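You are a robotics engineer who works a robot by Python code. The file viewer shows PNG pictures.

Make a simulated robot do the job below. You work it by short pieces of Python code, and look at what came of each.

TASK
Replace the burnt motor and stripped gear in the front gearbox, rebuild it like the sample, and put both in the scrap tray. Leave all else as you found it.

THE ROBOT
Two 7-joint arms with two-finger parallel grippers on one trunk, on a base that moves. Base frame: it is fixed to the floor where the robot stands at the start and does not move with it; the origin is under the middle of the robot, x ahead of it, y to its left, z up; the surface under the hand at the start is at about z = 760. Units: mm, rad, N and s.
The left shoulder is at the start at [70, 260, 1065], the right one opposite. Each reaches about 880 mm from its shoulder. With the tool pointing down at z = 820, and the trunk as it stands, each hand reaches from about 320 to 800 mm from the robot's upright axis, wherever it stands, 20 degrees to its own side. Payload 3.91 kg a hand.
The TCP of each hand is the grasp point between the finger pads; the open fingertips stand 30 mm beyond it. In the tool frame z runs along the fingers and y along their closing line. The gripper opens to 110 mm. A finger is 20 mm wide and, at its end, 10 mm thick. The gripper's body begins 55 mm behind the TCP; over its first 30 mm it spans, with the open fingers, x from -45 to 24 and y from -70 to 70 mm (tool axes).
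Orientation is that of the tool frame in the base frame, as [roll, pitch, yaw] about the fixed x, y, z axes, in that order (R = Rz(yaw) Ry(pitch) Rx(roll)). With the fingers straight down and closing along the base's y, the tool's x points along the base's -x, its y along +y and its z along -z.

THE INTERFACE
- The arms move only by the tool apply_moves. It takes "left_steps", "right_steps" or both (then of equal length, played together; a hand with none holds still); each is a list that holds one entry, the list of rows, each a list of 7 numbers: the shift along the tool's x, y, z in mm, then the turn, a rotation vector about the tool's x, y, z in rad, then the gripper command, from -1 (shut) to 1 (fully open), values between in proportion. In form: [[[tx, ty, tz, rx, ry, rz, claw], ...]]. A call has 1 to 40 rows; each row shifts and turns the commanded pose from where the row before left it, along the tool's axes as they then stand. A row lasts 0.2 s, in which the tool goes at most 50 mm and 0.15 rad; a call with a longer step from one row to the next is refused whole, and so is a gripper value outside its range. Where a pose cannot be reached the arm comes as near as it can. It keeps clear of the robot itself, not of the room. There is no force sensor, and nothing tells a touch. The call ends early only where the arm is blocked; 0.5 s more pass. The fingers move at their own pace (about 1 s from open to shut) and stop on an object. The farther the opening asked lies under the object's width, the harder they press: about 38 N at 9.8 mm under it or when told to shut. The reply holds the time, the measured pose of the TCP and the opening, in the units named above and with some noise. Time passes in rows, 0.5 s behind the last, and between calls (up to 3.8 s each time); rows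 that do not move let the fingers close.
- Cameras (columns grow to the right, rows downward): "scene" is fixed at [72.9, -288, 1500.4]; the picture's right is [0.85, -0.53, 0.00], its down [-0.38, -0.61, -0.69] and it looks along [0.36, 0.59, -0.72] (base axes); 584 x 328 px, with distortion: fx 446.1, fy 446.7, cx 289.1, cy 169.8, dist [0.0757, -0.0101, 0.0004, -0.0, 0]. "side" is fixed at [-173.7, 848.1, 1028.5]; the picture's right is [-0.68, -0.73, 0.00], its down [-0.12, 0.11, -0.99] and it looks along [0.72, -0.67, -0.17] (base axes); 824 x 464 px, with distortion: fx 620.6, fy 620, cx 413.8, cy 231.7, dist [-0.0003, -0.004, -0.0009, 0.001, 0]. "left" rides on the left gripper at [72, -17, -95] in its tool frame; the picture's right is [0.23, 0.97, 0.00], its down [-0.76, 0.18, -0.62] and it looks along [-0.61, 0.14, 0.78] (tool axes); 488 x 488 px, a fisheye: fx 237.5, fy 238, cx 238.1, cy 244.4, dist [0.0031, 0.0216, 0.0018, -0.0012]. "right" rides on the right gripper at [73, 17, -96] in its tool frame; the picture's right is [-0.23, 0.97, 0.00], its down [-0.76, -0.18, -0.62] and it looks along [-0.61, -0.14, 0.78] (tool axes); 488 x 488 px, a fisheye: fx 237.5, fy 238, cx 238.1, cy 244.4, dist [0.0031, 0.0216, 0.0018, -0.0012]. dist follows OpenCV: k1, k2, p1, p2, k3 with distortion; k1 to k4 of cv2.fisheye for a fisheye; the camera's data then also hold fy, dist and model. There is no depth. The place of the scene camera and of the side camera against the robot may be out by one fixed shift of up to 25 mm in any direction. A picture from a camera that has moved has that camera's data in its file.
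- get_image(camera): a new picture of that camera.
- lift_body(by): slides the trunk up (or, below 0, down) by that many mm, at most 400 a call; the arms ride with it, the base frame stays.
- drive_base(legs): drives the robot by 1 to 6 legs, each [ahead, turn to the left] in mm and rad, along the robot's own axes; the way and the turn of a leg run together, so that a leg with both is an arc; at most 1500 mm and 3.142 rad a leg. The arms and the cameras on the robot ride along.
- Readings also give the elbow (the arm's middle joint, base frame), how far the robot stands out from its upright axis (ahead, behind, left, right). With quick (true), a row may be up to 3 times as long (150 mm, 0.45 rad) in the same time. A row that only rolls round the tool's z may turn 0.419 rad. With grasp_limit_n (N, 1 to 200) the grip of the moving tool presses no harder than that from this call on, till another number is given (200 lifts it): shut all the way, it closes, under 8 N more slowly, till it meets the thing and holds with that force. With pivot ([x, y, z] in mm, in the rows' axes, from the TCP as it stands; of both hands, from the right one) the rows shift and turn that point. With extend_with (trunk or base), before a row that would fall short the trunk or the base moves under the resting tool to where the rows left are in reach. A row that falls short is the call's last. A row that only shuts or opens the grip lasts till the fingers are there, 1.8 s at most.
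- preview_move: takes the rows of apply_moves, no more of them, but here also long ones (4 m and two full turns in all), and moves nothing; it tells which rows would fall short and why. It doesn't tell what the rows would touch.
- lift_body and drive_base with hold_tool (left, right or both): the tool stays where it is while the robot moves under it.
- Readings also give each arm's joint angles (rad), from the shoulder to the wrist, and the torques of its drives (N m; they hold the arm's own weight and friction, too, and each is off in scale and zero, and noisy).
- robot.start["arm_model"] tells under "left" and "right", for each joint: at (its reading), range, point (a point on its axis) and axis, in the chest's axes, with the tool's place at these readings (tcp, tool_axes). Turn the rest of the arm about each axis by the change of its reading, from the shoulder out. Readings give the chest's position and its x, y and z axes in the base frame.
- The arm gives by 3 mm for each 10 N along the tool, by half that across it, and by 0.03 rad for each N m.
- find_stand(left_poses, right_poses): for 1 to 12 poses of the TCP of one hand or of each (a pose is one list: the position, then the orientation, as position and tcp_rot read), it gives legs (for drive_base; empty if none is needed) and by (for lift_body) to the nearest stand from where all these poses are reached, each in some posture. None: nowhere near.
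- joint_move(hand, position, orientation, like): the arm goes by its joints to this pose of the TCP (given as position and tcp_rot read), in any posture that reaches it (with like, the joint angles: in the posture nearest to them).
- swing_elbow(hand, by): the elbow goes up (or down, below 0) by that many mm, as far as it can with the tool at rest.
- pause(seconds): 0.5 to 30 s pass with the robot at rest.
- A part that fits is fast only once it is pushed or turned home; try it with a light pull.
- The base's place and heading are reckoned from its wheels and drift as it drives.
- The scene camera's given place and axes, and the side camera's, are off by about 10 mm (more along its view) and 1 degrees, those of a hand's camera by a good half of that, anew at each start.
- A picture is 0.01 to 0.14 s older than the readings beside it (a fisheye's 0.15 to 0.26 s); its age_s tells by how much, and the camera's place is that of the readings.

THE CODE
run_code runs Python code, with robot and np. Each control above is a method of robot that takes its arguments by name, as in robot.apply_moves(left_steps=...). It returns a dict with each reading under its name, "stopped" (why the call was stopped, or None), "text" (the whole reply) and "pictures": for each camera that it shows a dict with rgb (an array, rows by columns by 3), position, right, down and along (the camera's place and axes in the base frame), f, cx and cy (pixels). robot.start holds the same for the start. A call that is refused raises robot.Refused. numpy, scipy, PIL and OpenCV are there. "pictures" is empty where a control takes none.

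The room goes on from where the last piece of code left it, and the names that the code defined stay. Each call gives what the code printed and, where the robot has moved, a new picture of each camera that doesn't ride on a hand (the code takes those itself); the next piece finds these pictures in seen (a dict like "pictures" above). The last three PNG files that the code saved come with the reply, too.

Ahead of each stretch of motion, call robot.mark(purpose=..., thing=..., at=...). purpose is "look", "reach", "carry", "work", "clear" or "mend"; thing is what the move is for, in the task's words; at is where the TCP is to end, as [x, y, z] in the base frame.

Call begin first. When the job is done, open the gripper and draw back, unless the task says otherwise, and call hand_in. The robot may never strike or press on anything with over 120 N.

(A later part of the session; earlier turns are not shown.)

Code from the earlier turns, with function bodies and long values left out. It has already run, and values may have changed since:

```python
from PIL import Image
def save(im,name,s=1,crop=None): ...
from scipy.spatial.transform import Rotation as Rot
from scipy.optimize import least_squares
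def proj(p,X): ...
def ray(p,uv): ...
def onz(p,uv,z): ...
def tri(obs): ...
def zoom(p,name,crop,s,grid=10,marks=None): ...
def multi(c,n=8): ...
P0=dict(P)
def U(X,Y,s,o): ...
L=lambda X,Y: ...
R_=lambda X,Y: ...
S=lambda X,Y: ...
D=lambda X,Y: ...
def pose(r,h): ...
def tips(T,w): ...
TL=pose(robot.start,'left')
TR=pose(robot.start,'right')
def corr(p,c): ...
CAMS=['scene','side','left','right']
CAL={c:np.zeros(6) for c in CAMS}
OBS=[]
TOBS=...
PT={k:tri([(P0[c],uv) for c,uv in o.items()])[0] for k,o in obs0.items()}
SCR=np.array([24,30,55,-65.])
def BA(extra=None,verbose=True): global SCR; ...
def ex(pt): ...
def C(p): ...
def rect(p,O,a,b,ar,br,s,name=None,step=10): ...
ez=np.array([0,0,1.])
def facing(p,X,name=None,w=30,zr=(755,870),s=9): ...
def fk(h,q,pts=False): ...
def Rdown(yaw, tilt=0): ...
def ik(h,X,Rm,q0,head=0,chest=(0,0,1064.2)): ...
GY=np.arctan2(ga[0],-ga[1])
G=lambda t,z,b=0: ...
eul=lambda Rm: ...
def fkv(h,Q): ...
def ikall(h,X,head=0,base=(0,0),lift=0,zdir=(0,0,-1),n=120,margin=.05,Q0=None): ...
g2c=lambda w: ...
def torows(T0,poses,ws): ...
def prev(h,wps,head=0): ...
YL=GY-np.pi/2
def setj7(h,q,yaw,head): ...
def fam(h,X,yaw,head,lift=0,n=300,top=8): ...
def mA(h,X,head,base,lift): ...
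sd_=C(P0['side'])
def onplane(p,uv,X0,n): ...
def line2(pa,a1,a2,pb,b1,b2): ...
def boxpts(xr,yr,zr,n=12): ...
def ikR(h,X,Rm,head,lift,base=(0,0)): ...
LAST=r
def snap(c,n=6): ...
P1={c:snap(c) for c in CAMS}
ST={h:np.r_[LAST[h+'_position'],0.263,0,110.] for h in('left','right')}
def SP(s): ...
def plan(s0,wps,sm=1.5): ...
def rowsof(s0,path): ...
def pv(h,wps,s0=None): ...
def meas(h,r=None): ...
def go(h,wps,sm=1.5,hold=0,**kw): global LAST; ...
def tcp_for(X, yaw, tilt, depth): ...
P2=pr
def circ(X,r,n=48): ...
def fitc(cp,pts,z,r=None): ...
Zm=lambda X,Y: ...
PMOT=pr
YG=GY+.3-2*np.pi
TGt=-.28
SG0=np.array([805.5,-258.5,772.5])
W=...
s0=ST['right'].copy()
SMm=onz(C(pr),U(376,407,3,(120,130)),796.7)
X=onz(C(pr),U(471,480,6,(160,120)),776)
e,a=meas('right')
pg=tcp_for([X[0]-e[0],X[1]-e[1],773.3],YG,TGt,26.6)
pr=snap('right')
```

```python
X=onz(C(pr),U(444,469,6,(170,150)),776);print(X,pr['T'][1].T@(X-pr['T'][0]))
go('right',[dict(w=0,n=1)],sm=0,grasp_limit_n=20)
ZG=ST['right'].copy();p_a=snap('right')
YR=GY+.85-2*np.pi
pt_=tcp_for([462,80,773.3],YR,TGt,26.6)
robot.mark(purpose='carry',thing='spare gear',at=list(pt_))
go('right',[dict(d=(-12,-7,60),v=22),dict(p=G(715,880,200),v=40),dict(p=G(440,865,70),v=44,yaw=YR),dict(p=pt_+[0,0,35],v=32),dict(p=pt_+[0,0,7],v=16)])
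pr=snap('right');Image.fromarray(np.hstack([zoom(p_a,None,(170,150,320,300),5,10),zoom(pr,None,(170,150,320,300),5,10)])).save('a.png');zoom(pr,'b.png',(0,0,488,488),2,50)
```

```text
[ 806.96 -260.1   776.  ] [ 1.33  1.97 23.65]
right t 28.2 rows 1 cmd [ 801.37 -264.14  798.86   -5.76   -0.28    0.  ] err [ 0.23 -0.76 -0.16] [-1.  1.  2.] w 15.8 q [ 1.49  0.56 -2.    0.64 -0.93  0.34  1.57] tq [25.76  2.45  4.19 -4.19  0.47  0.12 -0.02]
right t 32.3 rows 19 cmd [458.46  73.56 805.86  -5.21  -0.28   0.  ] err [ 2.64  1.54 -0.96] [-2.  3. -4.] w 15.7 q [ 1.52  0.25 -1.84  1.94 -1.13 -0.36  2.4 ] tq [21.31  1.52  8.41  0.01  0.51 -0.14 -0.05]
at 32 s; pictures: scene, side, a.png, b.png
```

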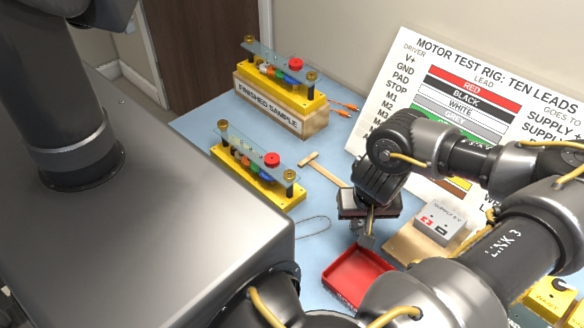

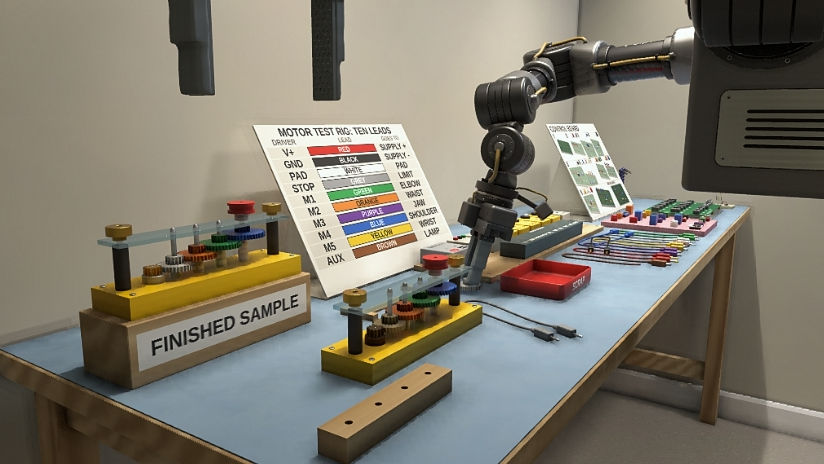

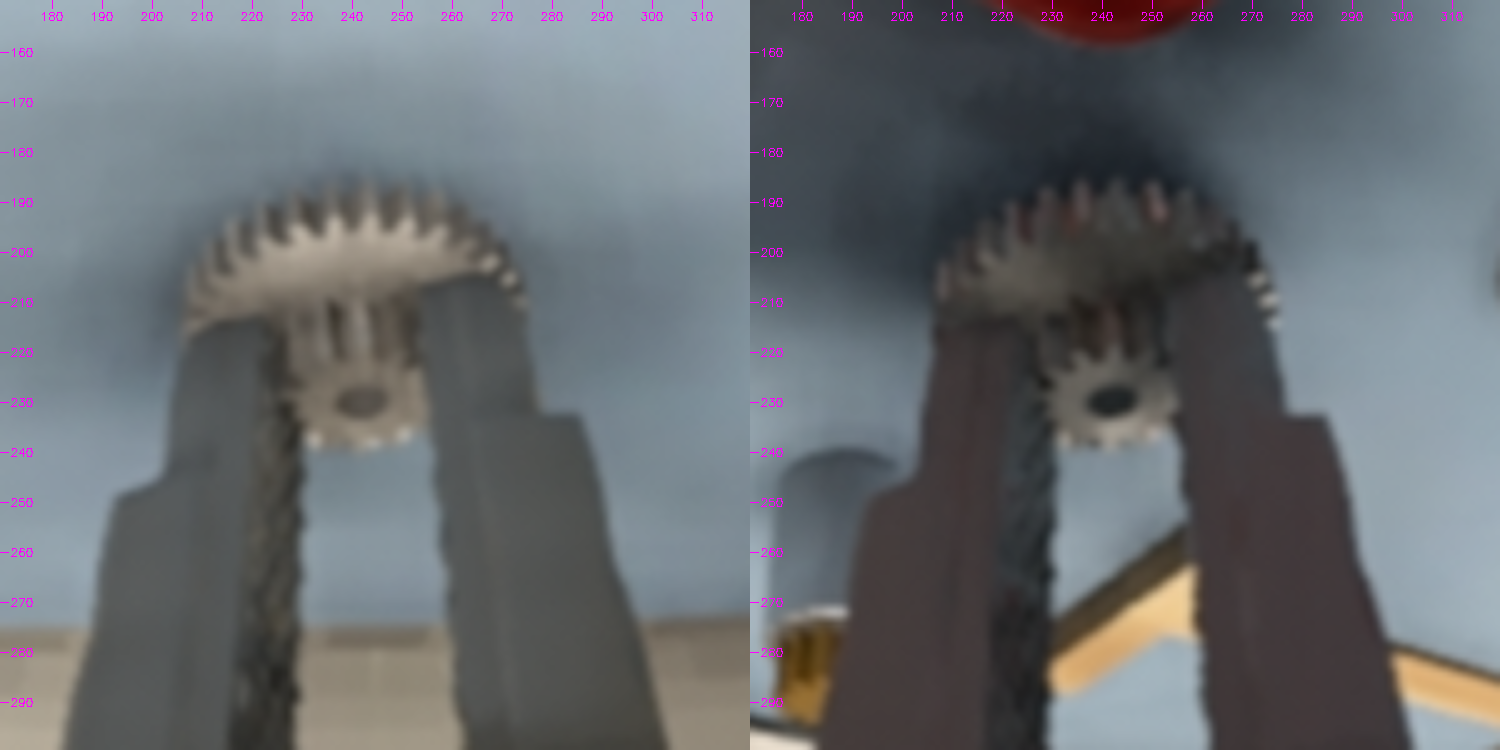

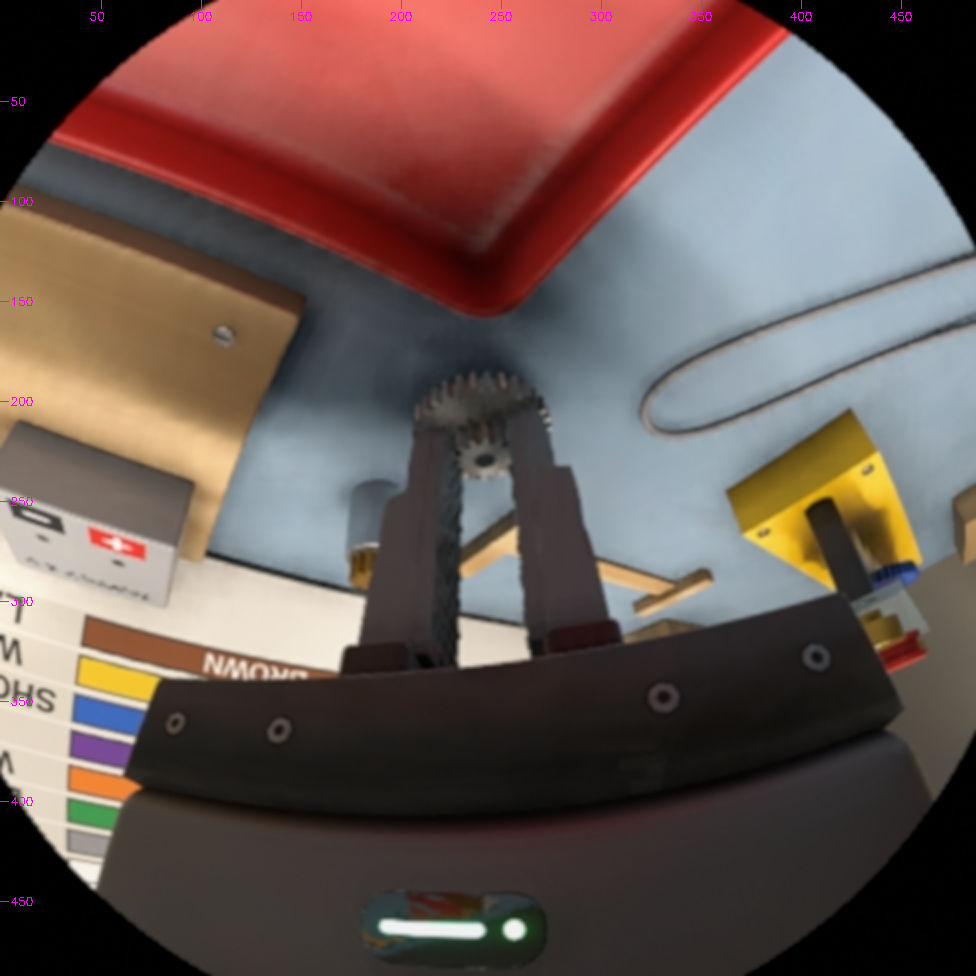

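```python
go('right',[dict(d=(0,0,-6.8),v=5)],sm=1,hold=1)
robot.mark(purpose='clear',thing='spare gear',at=[520,-230,930])
go('right',[dict(w=34,n=1)],sm=0)
pr=snap('right');zoom(pr,'a.png',(170,150,320,300),4,10)
go('right',[dict(d=(-5,-9,45),v=22),dict(p=(470,0,900),v=40),dict(p=(520,-230,930),tilt=0,v=42,w=50)])
# left arm: posture for the gearbox
HEAD=.263;LIFT=90
def qfor(h,X,yaw,tilt=0): return ikR(h,X,Rdown(yaw,tilt),HEAD,LIFT)
for X in [G(166,935),G(166,877),G(218.6,871),G(0,871),G(37,815),G(65,830),(497,223,795),(528,97,805),(464,82,797),(405,0,800)]: print(np.round(X),*qfor('left',X,YL))
print(LAST['left_joint angles'],LAST['left_position'])
```

```text
right t 33.2 rows 4 cmd [458.46  73.56 799.06  -5.21  -0.28   0.  ] err [ 1.94  0.84 -1.76] [-0.  2. -4.] w 15.7 q [ 1.5   0.25 -1.85  1.94 -1.12 -0.37  2.39] tq [19.74  1.    7.3  -0.97  0.31  0.02 -0.11]
right t 34.0 rows 1 cmd [458.46  73.56 799.06  -5.21  -0.28  34.  ] err [ 1.94  0.94 -1.96] [-0.  2. -4.] w 33.7 q [ 1.5   0.25 -1.85  1.93 -1.12 -0.37  2.39] tq [21.16  0.6   8.58 -0.48  0.29  0.   -0.03]
right t 36.9 rows 12 cmd [ 520.   -230.    930.     -5.21    0.     50.  ] err [-0.9 -1.5  0.1] [ 4. -1. -1.] w 49.6 q [ 2.04  0.91 -2.09  2.12 -1.3   0.16  1.93] tq [17.13 -3.98  7.22 -2.   -0.2   0.23 -0.09]
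[366. 263. 935.] [ 1.99  0.39 -1.98  2.2  -1.15  0.17  1.72] 0.30828465099776414 [ 291.81  471.13 1288.82]
[366. 263. 877.] [ 1.86  0.37 -2.05  2.17 -1.12  0.03  1.7 ] 0.3437426672800008 [ 310.34  467.63 1245.57]
[377. 212. 871.] [ 1.89  0.2  -2.09  2.11 -1.03  0.05  1.79] 0.4068984697945579 [ 336.84  410.73 1256.91]
[330. 425. 871.] [ 1.94  0.81 -2.21  2.17 -1.13  0.01  1.23] 0.33838932021323 [ 191.1   586.29 1237.76]
[338. 389. 815.] [ 1.76  0.71 -2.18  2.12 -1.08 -0.12  1.3 ] 0.3839764323896917 [ 233.26  565.92 1193.89]
[344. 362. 830.] [ 1.78  0.64 -2.15  2.15 -1.1  -0.09  1.4 ] 0.3615941856552758 [ 252.34  548.09 1204.95]
[497 223 795] [ 1.67  0.11 -2.12  1.5  -1.04  0.13  1.36] 0.42705015500456156 [ 362.05  381.11 1174.49]
[528  97 805] [ 1.56 -0.19 -1.91  1.13 -1.26  0.13  1.3 ] 0.21070423908413272 [ 379.2   267.6  1139.19]
[464  82 797] [ 1.63 -0.16 -2.02  1.48 -1.12  0.1   1.61] 0.23697078742530517 [ 379.3   278.55 1162.78]
[405   0 800] [ 1.54 -0.31 -1.87  1.52 -1.28 -0.01  1.79] 0.09308834031128066 [ 376.11  222.21 1135.19]
[-0.002, 2.281, -0.059, 2.056, -1.141, 0.588, 2.168] [195.0, 602.6, 1080.9]
at 37 s; pictures: scene, side, a.png
```

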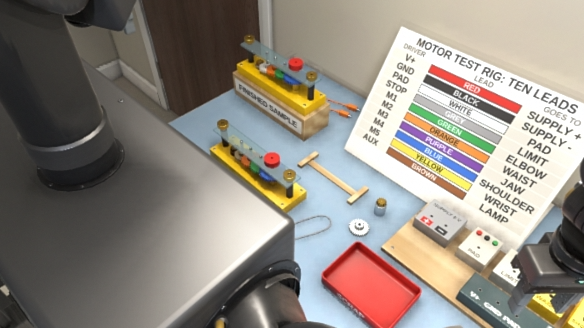

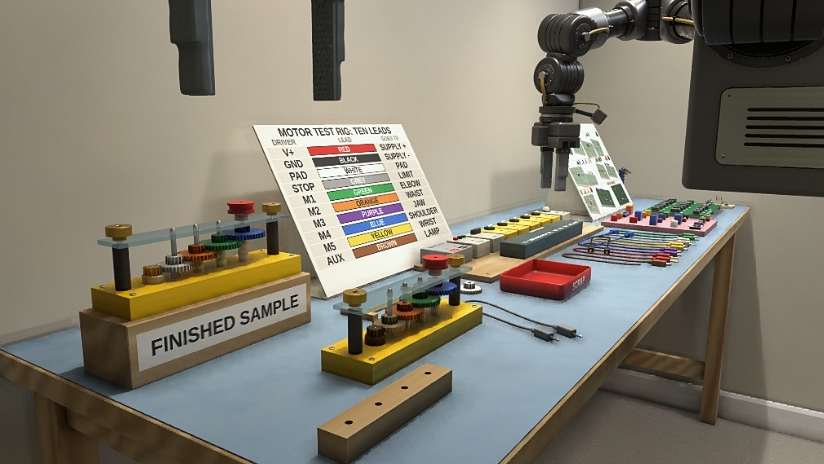

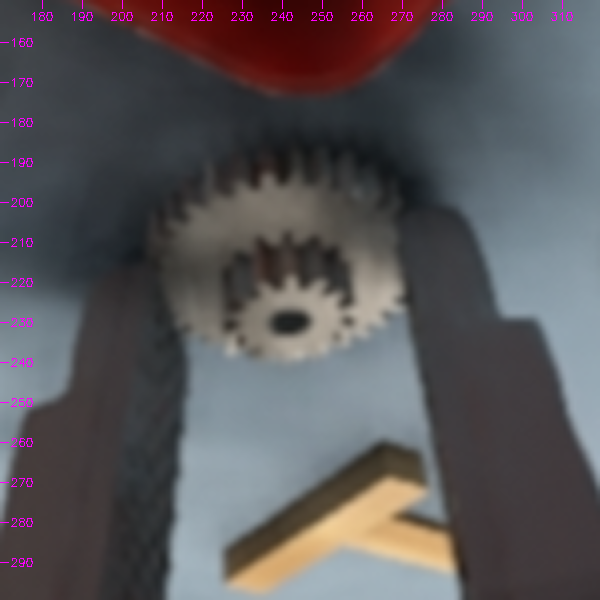

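```python
Xt=G(150,985);qt,mg,el=qfor('left',Xt,YL);print(qt,mg,el)
q0=np.array(LAST['left_joint angles']);Rc=Rot.from_euler('z',HEAD).as_matrix()
for s in np.linspace(0,1,11):
    X,A,pp=fk('left',q0+(qt-q0)*s,True);w=lambda v:Rc@v+[0,0,1154]
    print(round(s,1),w(X).round(),(Rc@A[:,2]),w(pp[3]).round())
```

```text
[ 2.12  0.45 -1.97  2.22 -1.16  0.31  1.69] 0.2924677014989445 [ 260.89  482.62 1328.7 ]
0.0 [ 195.  602. 1082.] [ 0.  0. -1.] [ -45.  555. 1400.]
0.1 [ 173.  604. 1041.] [ 0.11 -0.14 -0.98] [ -95.  586. 1340.]
0.2 [178. 583. 995.] [ 0.19 -0.29 -0.94] [-115.  612. 1271.]
0.3 [205. 542. 956.] [ 0.24 -0.43 -0.87] [-103.  631. 1203.]
0.4 [245. 488. 934.] [ 0.23 -0.55 -0.8 ] [ -62.  644. 1149.]
0.5 [285. 427. 928.] [ 0.18 -0.63 -0.76] [  -0.  647. 1118.]
0.6 [316. 367. 934.] [ 0.09 -0.65 -0.76] [  72.  640. 1115.]
0.7 [335. 315. 945.] [ 0.   -0.59 -0.81] [ 144.  620. 1140.]
0.8 [346. 280. 956.] [-0.06 -0.46 -0.89] [ 204.  587. 1189.]
0.9 [353. 268. 967.] [-0.06 -0.26 -0.96] [ 245.  541. 1255.]
1.0 [362. 279. 985.] [-0. -0. -1.] [ 261.  483. 1329.]
at 37 s; pictures: none, as the robot has not moved
```

```python
Xt=G(140,1040);qt,mg,el=qfor('left',Xt,YL);print(qt,mg,el)
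print([ (Rc@fk('left',q0+(qt-q0)*s)[0]+[0,0,1154]).round() for s in np.linspace(0,1,7)])
robot.mark(purpose='reach',thing='red pulley on the front gearbox',at=list(G(166,880)))
try:
    r=robot.joint_move(hand='left',position=[float(v) for v in Xt],orientation=[float(v) for v in eul(Rdown(YL))],like=[float(v) for v in qt]);LAST=r;print(r['text'])
    ST['left']=np.r_[Xt,YL,0,110.]
    pl=snap('left');LP=[pl];zoom(pl,'a.png',(0,0,488,488),2,50,marks=proj(C(pl),np.array(list(PT.values()))))
except robot.Refused as e: print('refused',e)
```

```text
[ 2.35  0.44 -2.1   2.2  -1.04  0.47  1.65] 0.3114459718025162 [ 217.84  470.94 1390.7 ]
[array([ 195.,  602., 1082.]), array([ 177.,  589., 1016.]), array([229., 518., 964.]), array([299., 417., 960.]), array([340., 321., 984.]), array([ 352.,  271., 1007.]), array([ 360.,  289., 1040.])]
time: 41.8
left_position: [360.0, 288.6, 1039.8]
left_tcp_rot: [3.14, 0.001, 1.786]
left_grip_width: 109.9
left_joint angles: [2.349, 0.443, -2.101, 2.203, -1.033, 0.468, 1.653]
left_joint torques: [17.02, -0.21, 5.54, -4.15, -0.12, 0.03, 0.14]
left_elbow: [217.1, 471.7, 1391.7]
right_position: [519.4, -231.3, 930.0]
right_tcp_rot: [-3.141, 0.004, -2.074]
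right_grip_width: 49.6
right_joint angles: [2.033, 0.908, -2.093, 2.121, -1.297, 0.159, 1.93]
right_joint torques: [16.59, -3.32, 7.53, -2.91, -0.07, 0.17, 0.0]
right_elbow: [434.6, -444.3, 1254.8]
trunk travel left (down, up): [-664.0, 276.0]
robot x, y, heading: [0.3, -2.1, 0.267]
stands out: [500.0, 284.0, 473.0, 619.0]
chest position: [0.0, 0.3, 1153.6]
chest axes: [[0.9656, 0.26, -0.0001], [-0.26, 0.9656, 0.0002], [0.0001, -0.0001, 1.0]]
at 42 s; pictures: scene, side, a.png
```

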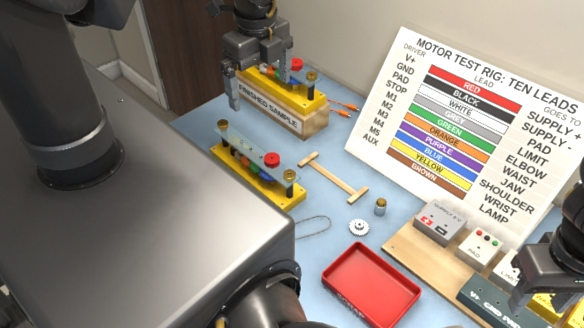

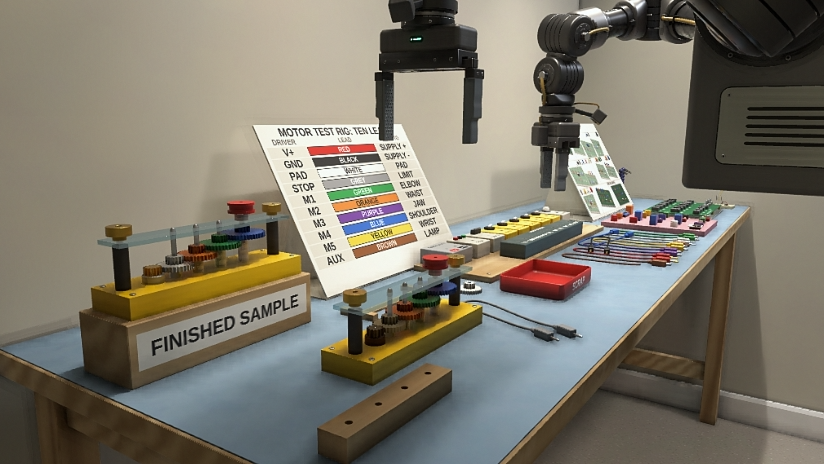

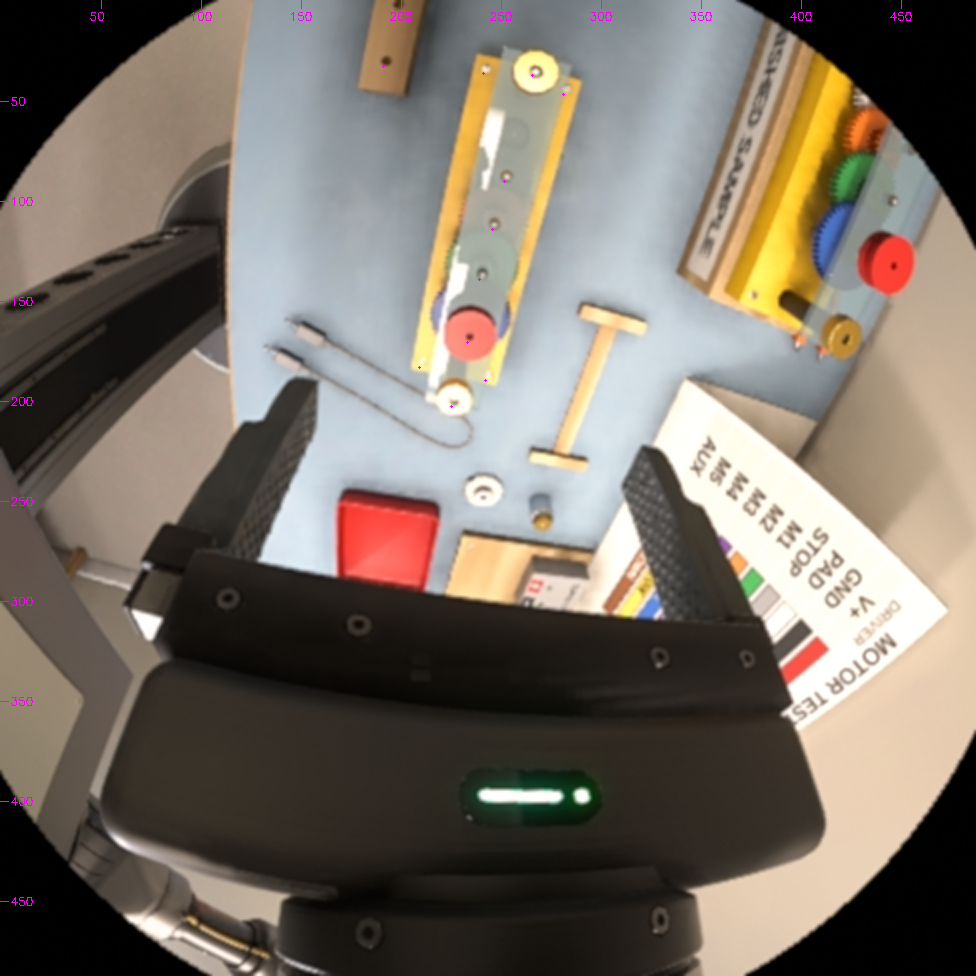

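```python
SIDE=[snap('side')]
robot.mark(purpose='reach',thing='red pulley on the front gearbox',at=list(G(166,877)))
go('left',[dict(p=G(166,935),w=56,v=36),dict(p=G(166,908),v=20)])
pl=snap('left');LP.append(pl);SIDE.append(snap('side'))
zoom(LP[0],'a.png',(170,0,320,220),5,10);zoom(pl,'b.png',(170,0,340,300),4,10,marks=proj(C(pl),np.array(list(PT.values()))))
zoom(SIDE[-1],'c.png',(370,130,500,300),6,10,marks=proj(sd_,tips(pose(LAST,'left'),56)))
```

```text
left t 43.5 rows 6 cmd [365.52 263.33 908.    -1.35   0.    56.  ] err [ 1.48  0.57 -0.9 ] [ 3.  2. -3.] w 55.6 q [ 2.03  0.33 -2.17  2.19 -0.97  0.12  1.72] tq [19.53  0.56  5.67 -1.65 -0.09 -0.1   0.25]
at 43 s; pictures: scene, side, a.png, b.png, c.png
```

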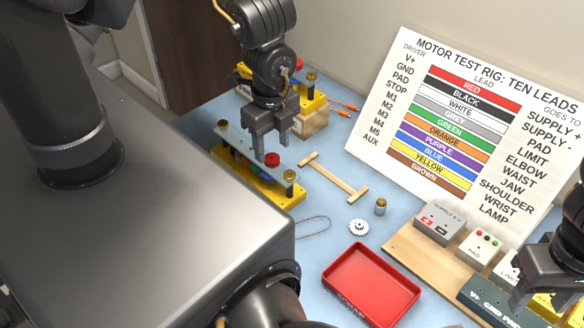

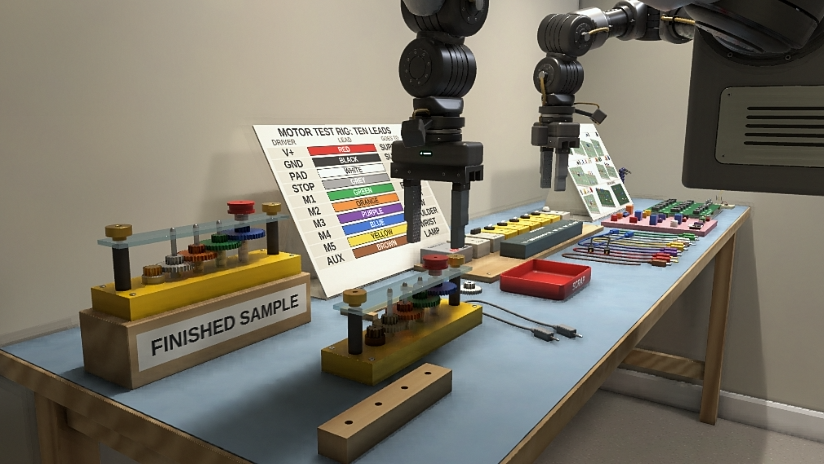

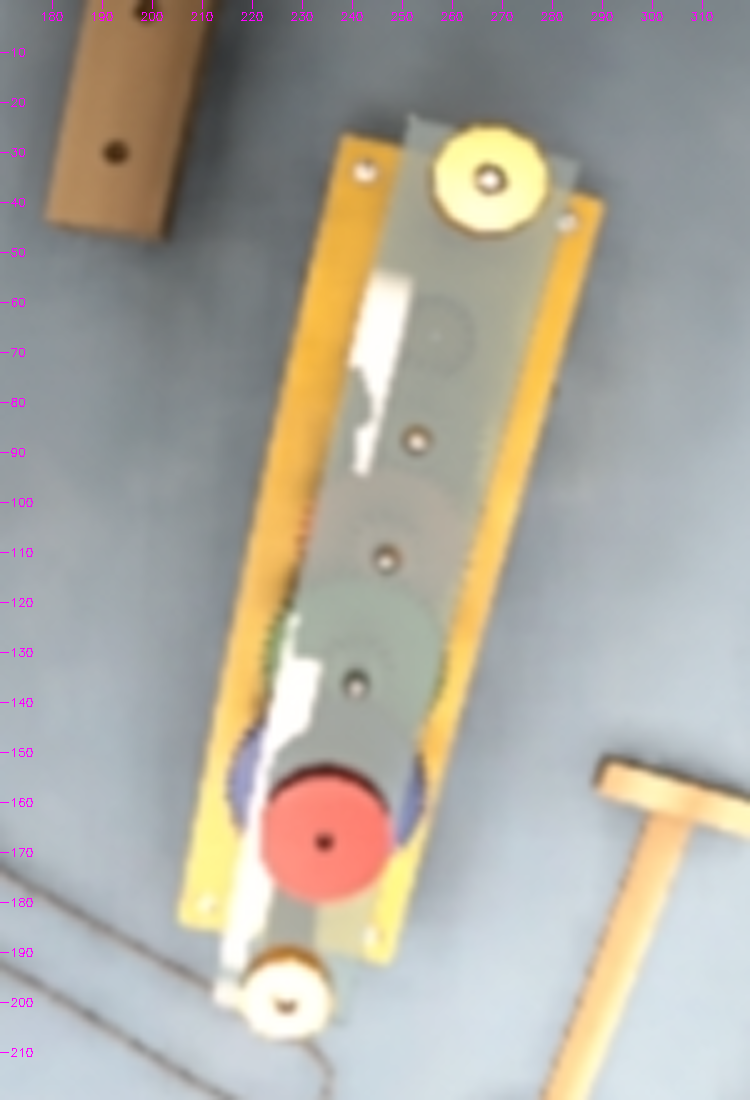

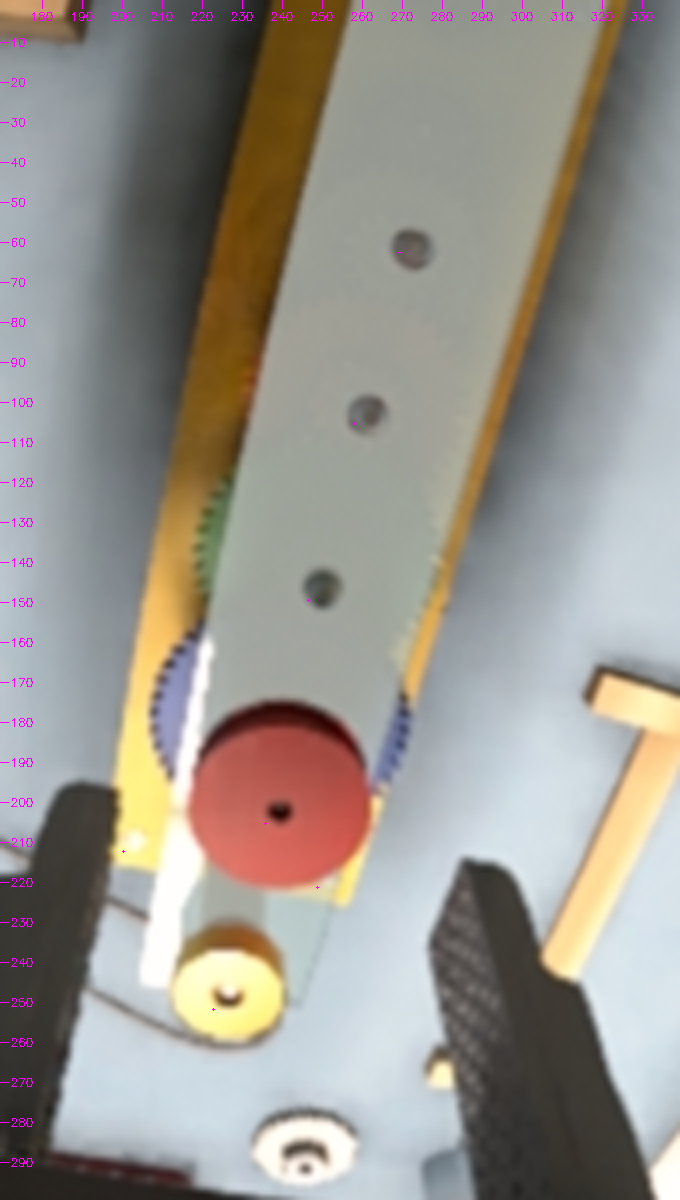

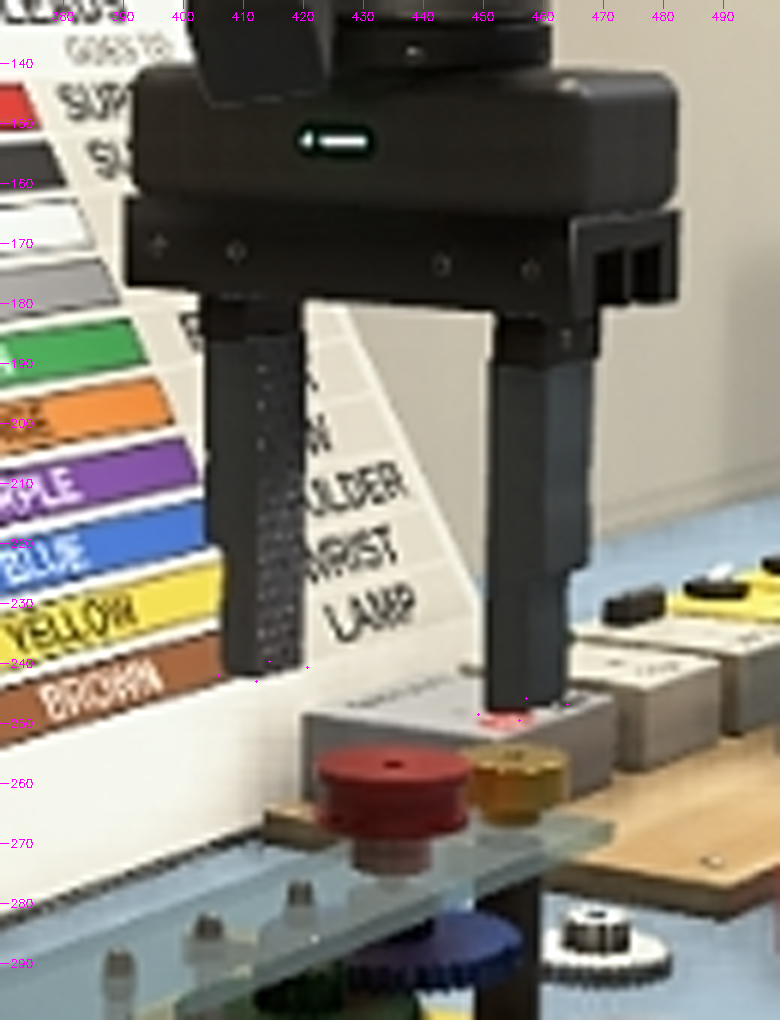

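```python
import scipy.sparse as sp
P0['left']['T']=TL;P0['right']['T']=TR
def he(p):
    t,A=p['T'];B=np.stack([p['right'],p['down'],p['along']],1);return A.T@(p['position']-t),A.T@B
for p in [P0['left'],P1['left'],LP[0],LP[1]]: a,b=he(p);print(a,b[:,2]*100)
HE={}
for c,ps in(('left',[P0['left'],P1['left'],LP[0],LP[1]]),('right',[P0['right'],P1['right'],P2,PMOT])):
    HE[c]=(np.mean([he(p)[0] for p in ps],0),Rot.from_matrix([he(p)[1] for p in ps]).mean().as_matrix())
def camat(c,T,cal=None):
    q={k:v for k,v in P0[c].items() if k!='rgb'};t,A=T;a,b=HE[c];cal=CAL[c] if cal is None else cal
    q['position']=t+A@(a+b@cal[:3]);B=A@b@Rot.from_rotvec(cal[3:]/1000).as_matrix();q['right'],q['down'],q['along']=B.T;return q
POSES={'L0':(TL,1),'R0':(TR,1),'L1':(P1['left']['T'],0),'R1':(P1['right']['T'],0),'L2':(LP[0]['T'],0),'L3':(LP[1]['T'],0)}
OB=[] # (cam, camera pose key, kind, ident, uv, sigma); kind: 'w' world point or a pose key for tool-fixed
for n,p,uv,sg in OBS: OB.append((p['cam'],{'left':'L0','right':'R0'}.get(p['cam']),'w',n,uv,sg))
for p,T,k,uv,sg in TOBS:
    key='L0' if T is TL else 'R0'
    if not isinstance(k,int) and k[0]==9: k=(10,k[1],k[2])
    OB.append((p['cam'],key if p['cam'] in('left','right') else None,key,k,uv,sg))
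def addw(c,key,s,o,d,sg=.4,dy=0):
    for n,uv in d.items(): OB.append((c,key,'w',n,U(uv[0],uv[1]-dy,s,o),sg))
addw('left','L2',5,(170,0),dict(nutL=(489,179),sNL=(365,172),sFL=(567,221),t1=(416,440),t2=(386,559),t3=(356,685),red=(324,842),nutR=(286,1003),sNR=(206,903),sFR=(371,936),h1=(116,152)))
addw('left','L3',4,(170,0),dict(t1=(412,249),t2=(367,414),t3=(322,588),red=(280,811),nutR=(228,993),sNR=(134,841),sFR=(327,880)),.5)
addw('right','R1',5,(240,30),dict(nutR=(177,372),red=(366,358),t3=(456,345),t2=(557,343),t1=(648,343),nutL=(838,351),sNR=(113,276),sNL=(746,253),sFR=(137,435),h1=(724,69),h2=(822,80),h3=(911,94)))
addw('left','L1',5,(0,90),dict(nutR=(58,895),red=(135,916),nutL=(521,960),sNL=(625,819),sFL=(617,959),sNR=(149,769),t1=(384,919),t2=(317,910),t3=(247,901),h1=(627,637),h2=(739,652),h3=(857,671)),dy=550)
for k,uv in enumerate([(532,270),(442,264),(237,251),(159,243)]): OB.append(('side',None,'L3',k,U(*uv,6,(370,130)),.4))
OB+=[('side',None,'L3',(0,32.8,30),U(263,672,6,(370,130)),.6),('side',None,'L3',(0,-32.8,30),U(527,708,6,(370,130)),.6)]
for X,uv in [((10,-27.8,30),(118,790)),((10,27.8,30),(465,860)),((-10,27.8,30),(429,945))]: OB.append(('left','L3','L3',X,U(*uv,4,(170,0)),1.2))
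DP={};FR=np.zeros(3)
def truepose(key,dp,fr):
    (t,A),pre=POSES[key]
    t=t+dp[:3];A=Rot.from_rotvec(dp[3:]/1000).as_matrix()@A
    if pre: Z=Rot.from_euler('z',fr[2]/1000).as_matrix();t=Z@t+[fr[0],fr[1],0];A=Z@A
    return t,A
def BA2(extra=None,verbose=True):
    global SCR,FR
    names=sorted(set(o[3] for o in OB if o[2]=='w'));keys=list(POSES)
    x0=np.r_[np.concatenate([CAL[c] for c in CAMS]),SCR,FR,np.concatenate([DP.get(k,np.zeros(6)) for k in keys]),np.concatenate([PT[n] for n in names])]
    o1=31+6*len(keys);groups={}
    for i,o in enumerate(OB): groups.setdefault((o[0],o[1]),[]).append(i)
    UV=np.array([o[4] for o in OB]);SG=np.array([o[5] for o in OB])
    def f(x,det=False):
        cal={c:x[6*i:6*i+6] for i,c in enumerate(CAMS)};s=x[24:28];fr=x[28:31]
        T={k:truepose(k,x[31+6*i:37+6*i],fr) for i,k in enumerate(keys)};pt={n:x[o1+3*i:o1+3+3*i] for i,n in enumerate(names)}
        X=np.zeros((len(OB),3))
        for i,(c,key,kind,k,uv,sg) in enumerate(OB):
            if kind=='w': X[i]=pt[k]
            else: X[i]=T[kind][0]+T[kind][1]@(np.array([s[0],[-s[2],-s[1],s[1],s[2]][k],s[3]]) if isinstance(k,int) else np.array(k,float))
        E=np.zeros((len(OB),2))
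        for (c,key),ii in groups.items():
            cam=camat(c,T[key],cal[c]) if key else corr(P0[c],cal[c]);E[ii]=proj(cam,X[ii])-UV[ii]
        if det: return E
        res=[(E/SG[:,None]).ravel()]
        for c in CAMS: res.append(cal[c]/(np.array([18,18,18,15,15,15.]) if c in('scene','side') else np.array([4,4,7,8,8,8.])))
        res.append(fr/[3,3,8]);res.append(x[31:o1]/np.tile([.7,.7,.6,1.5,1.5,1.5],len(keys)))
        if extra: res.append(np.asarray(extra(pt)))
        return np.concatenate(res)
    sol=least_squares(f,x0,loss='soft_l1',f_scale=2);x=sol.x
    for i,c in enumerate(CAMS): CAL[c]=x[6*i:6*i+6]
    SCR=x[24:28];FR=x[28:31];sd=np.sqrt(np.diag(np.linalg.pinv(sol.jac.T@sol.jac)))
    for i,k in enumerate(keys): DP[k]=x[31+6*i:37+6*i]
    for i,n in enumerate(names): PT[n]=x[o1+3*i:o1+3+3*i]
    if verbose:
        for i,c in enumerate(CAMS): print(c,CAL[c],sd[6*i:6*i+6])
        print('scr',SCR,'fr',FR,'cost',sol.cost,len(sol.fun)-len(x))
        for k in keys: print(k,DP[k])
        for i,n in enumerate(names): print(n,PT[n],sd[o1+3*i:o1+3+3*i])
        for e,o in zip(f(x,True),OB):
            if np.abs(e).max()>2*o[5]: print('  res',o[:4],e)
BA2(ex)
```

```text
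[ 72.4  -17.19 -95.47] [-60.69  13.86  78.26]
[ 71.96 -15.02 -94.68] [-60.67  14.14  78.23]
[ 72.95 -16.53 -94.7 ] [-60.73  14.33  78.13]
[ 72.94 -15.49 -96.06] [-60.65  14.02  78.27]
scene [ -2.65   8.82 -29.62  -6.4   -4.79  -6.87] [6.85 7.24 5.36 7.57 7.32 3.86]
side [ 21.58 -10.67   6.35 -15.26   9.91  -4.84] [1.98 1.74 1.93 2.12 2.68 1.95]
left [ -2.26  -5.1  -13.56 -21.91  -1.09   4.24] [0.26 0.49 0.61 2.26 2.11 1.57]
right [-2.94 -8.66  4.7  -7.74  8.23 -2.61] [0.29 0.47 0.58 2.93 2.85 1.87]
scr [ 23.29  25.14  45.79 -63.81] fr [-1.02 -0.39  2.04] cost 61.236894744211284 196
L0 [-0.21 -0.42 -0.43 -0.27  0.59 -0.24]
R0 [ 0.16  0.4  -0.04  0.52 -0.16 -0.33]
L1 [ 0.21  0.55  0.02  1.24 -0.24 -0.03]
R1 [-0.    0.57  0.05  0.09 -0.35  0.32]
L2 [ 0.24 -0.43 -0.04 -0.59 -0.26  0.58]
L3 [-0.36 -0.6   0.42  0.06  0.04 -0.38]
h1 [236.67 405.74 783.11] [0.67 0.63 0.87]
h2 [227.39 446.67 783.1 ] [0.72 0.68 0.88]
h3 [218.47 487.73 783.12] [0.78 0.73 0.89]
nutL [328.88 425.37 852.67] [0.63 0.63 0.7 ]
nutR [376.7  213.49 852.61] [0.64 0.67 0.7 ]
red [365.25 264.4  861.01] [0.59 0.61 0.74]
sFL [354.93 438.4  785.01] [0.76 0.72 0.8 ]
sFR [405.6  212.26 785.06] [0.78 0.76 0.8 ]
sNL [300.52 426.09 785.03] [0.68 0.66 0.79]
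sNR [351.27 200.49 784.99] [0.71 0.7  0.79]
t1 [343.27 362.19 839.85] [0.59 0.61 0.85]
t2 [349.99 332.32 839.57] [0.59 0.6  0.93]
t3 [357.41 299.63 839.34] [0.6  0.62 0.97]
  res ('side', None, 'w', 'nutR') [-1.1  -0.12]
  res ('side', None, 'w', 't2') [0.36 1.36]
  res ('side', None, 'w', 't3') [0.26 1.76]
  res ('left', 'L3', 'w', 'nutR') [-0.45  1.09]
at 43 s; pictures: none, as the robot has not moved
```

```python
O=PT['nutL']*[1,1,0];ga=(PT['nutR']-PT['nutL'])*[1,1,0];ga/=np.linalg.norm(ga);gb=np.cross(ez,ga);print(np.arctan2(ga[0],-ga[1]),GY)
for k in PT: print(k,((PT[k]-O)@ga).round(2),((PT[k]-O)@gb).round(2),end='; ')
def C(p):
    if p['cam'] in('left','right'):
        q=camat(p['cam'],p.get('Tb',p['T']));return q
    return corr(p,CAL[p['cam']])
sd_=C(P0['side']);sc=C(P0['scene'])
OFF=np.array([1.1,0,-.5])
def snap(c,n=6):
    p=multi(c,n);p['cam']=c
    if c in('left','right'):
        T=pose(LAST,c);B=np.stack([p['right'],p['down'],p['along']],1)@HE[c][1].T
        u,_,vt=np.linalg.svd(B);B=u@vt;t2=p['position']-B@HE[c][0]
        p['T']=((T[0]+t2)/2,Rot.from_matrix([T[1],B]).mean().as_matrix());p['ST']=ST[c].copy()
    return p
def look(crop=(170,120,320,300),scrop=None,s=5,name='a.png',marks=None):
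    global pl,ps
    pl=snap('left');ps=snap('side')
    t,A=pl['T'];print('   T-ST',t-ST['left'][:3],Rot.from_matrix(A@SP(ST['left'])[1].T).as_rotvec()*1000)
    a=zoom(pl,None,crop,s,10,marks=None if marks is None else proj(C(pl),marks))
    if scrop is None:
        u=proj(sd_,t+A[:,2]*25)[0];scrop=(u[0]-45,u[1]-45,u[0]+45,u[1]+45)
    b=zoom(ps,None,scrop,a.shape[0]/(int(scrop[3])-int(scrop[1])),10)
    H=min(a.shape[0],b.shape[0]);Image.fromarray(np.hstack([a[:H],b[:H]])).save(name)
p=np.r_[PT['red'][:2],875]-OFF
robot.mark(purpose='reach',thing='red pulley on the front gearbox',at=list(p))
go('left',[dict(p=p+[0,0,14],v=14,w=50),dict(p=p,v=10)])
look()
```

```text
0.221977039907777 0.21843668347301828
sNL -6.94 -27.51; sFL -6.97 28.28; sNR 224.29 -27.67; sFR 224.77 27.92; nutL 0.0 0.0; nutR 217.21 0.0; red 165.03 0.04; t1 64.8 0.13; t2 95.42 0.1; t3 128.94 0.15; h1 -1.15 -94.27; h2 -43.12 -94.31; h3 -85.14 -93.98; left t 44.8 rows 5 cmd [364.15 264.4  875.5   -1.35   0.    50.  ] err [ 1.15 -0.8   0.4 ] [ 2.  3. -3.] w 50.4 q [ 1.97  0.31 -2.21  2.18 -0.95  0.04  1.71] tq [19.72  1.06  5.9  -1.4  -0.09 -0.05  0.17]
   T-ST [ 0.41 -0.55 -0.1 ] [ 2.99  3.77 -2.81]
at 45 s; pictures: scene, side, a.png
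```

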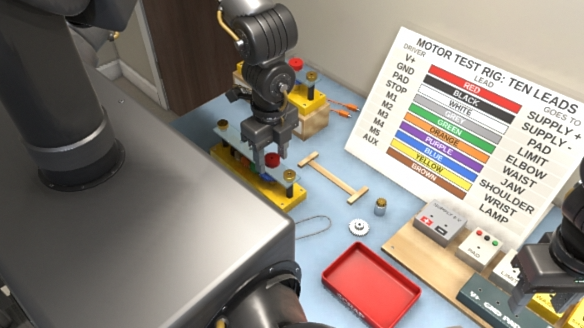

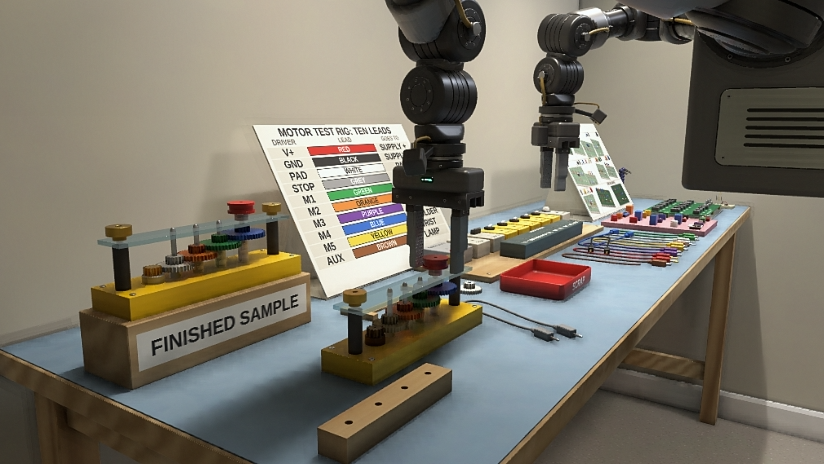

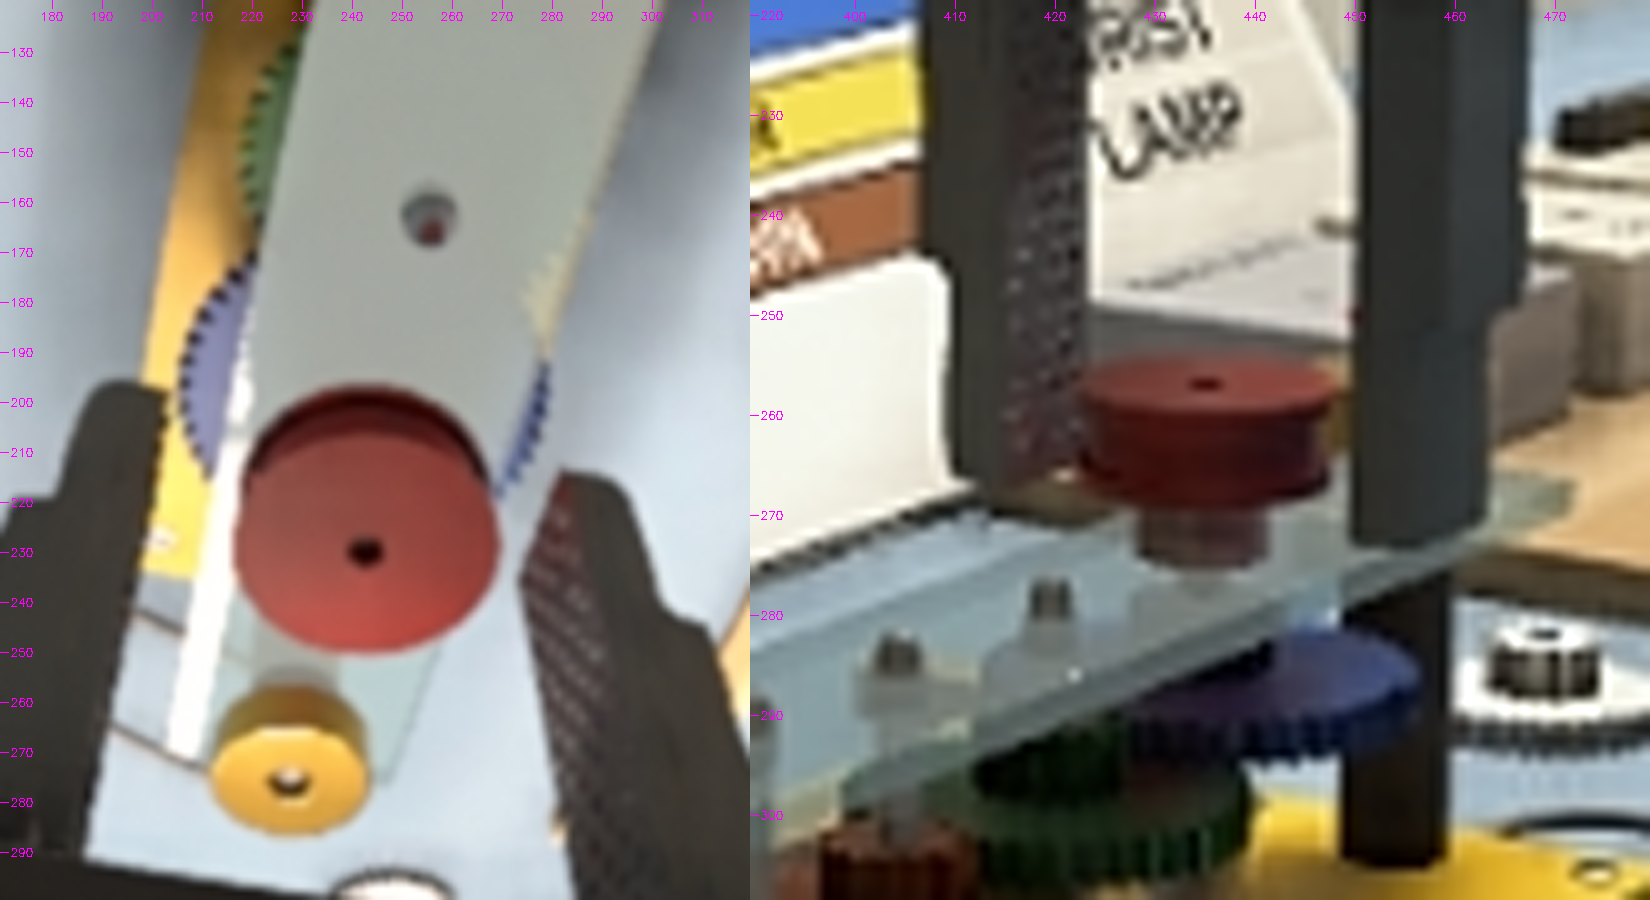

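```python
TC=camat('left',(np.zeros(3),np.eye(3)))
def intool(uv,z): return onz(camat('left',(np.zeros(3),np.eye(3))),np.array(uv,float),z)
Z=lambda X,Y:U(X,Y,5,(170,120))
print(intool(Z(365,551),14.4),intool(Z(289,782),22.8),intool(Z(429,216),35.5))
REC={}
go('left',[dict(w=0,n=1)],sm=0,grasp_limit_n=38)
look(name='a.png');REC['red']=dict(ST=ST['left'].copy(),pl=pl,ps=ps,w=LAST['left_grip_width'])
robot.mark(purpose='work',thing='red pulley on the front gearbox',at=list(ST['left'][:3]+[0,0,30]))
go('left',[dict(d=(0,0,8),v=2.5)],sm=1)
look(name='b.png')
```

```text
[ 1.07  0.9  14.4 ] [-50.65   1.38  22.8 ] [37.2   0.64 35.5 ]
left t 45.6 rows 1 cmd [364.15 264.4  875.5   -1.35   0.     0.  ] err [ 1.55 -0.5   0.3 ] [-1. -6. -4.] w 33.2 q [ 1.97  0.31 -2.21  2.19 -0.95  0.03  1.71] tq [19.   -0.04  5.56 -0.93 -0.1   0.22  0.27]
   T-ST [ 0.28 -0.42 -0.27] [-1.46 -5.06 -3.17]
left t 46.8 rows 5 cmd [364.15 264.4  883.5   -1.35   0.     0.  ] err [-0.55 -0.2  -0.4 ] [-3. -6. -4.] w 33.2 q [ 1.98  0.32 -2.2   2.19 -0.95  0.05  1.72] tq [19.61  0.96  5.82 -1.37 -0.25  0.21  0.2 ]
   T-ST [-0.3  -0.25 -1.15] [-2.27 -4.92 -3.18]
at 47 s; pictures: scene, side, a.png, b.png
```

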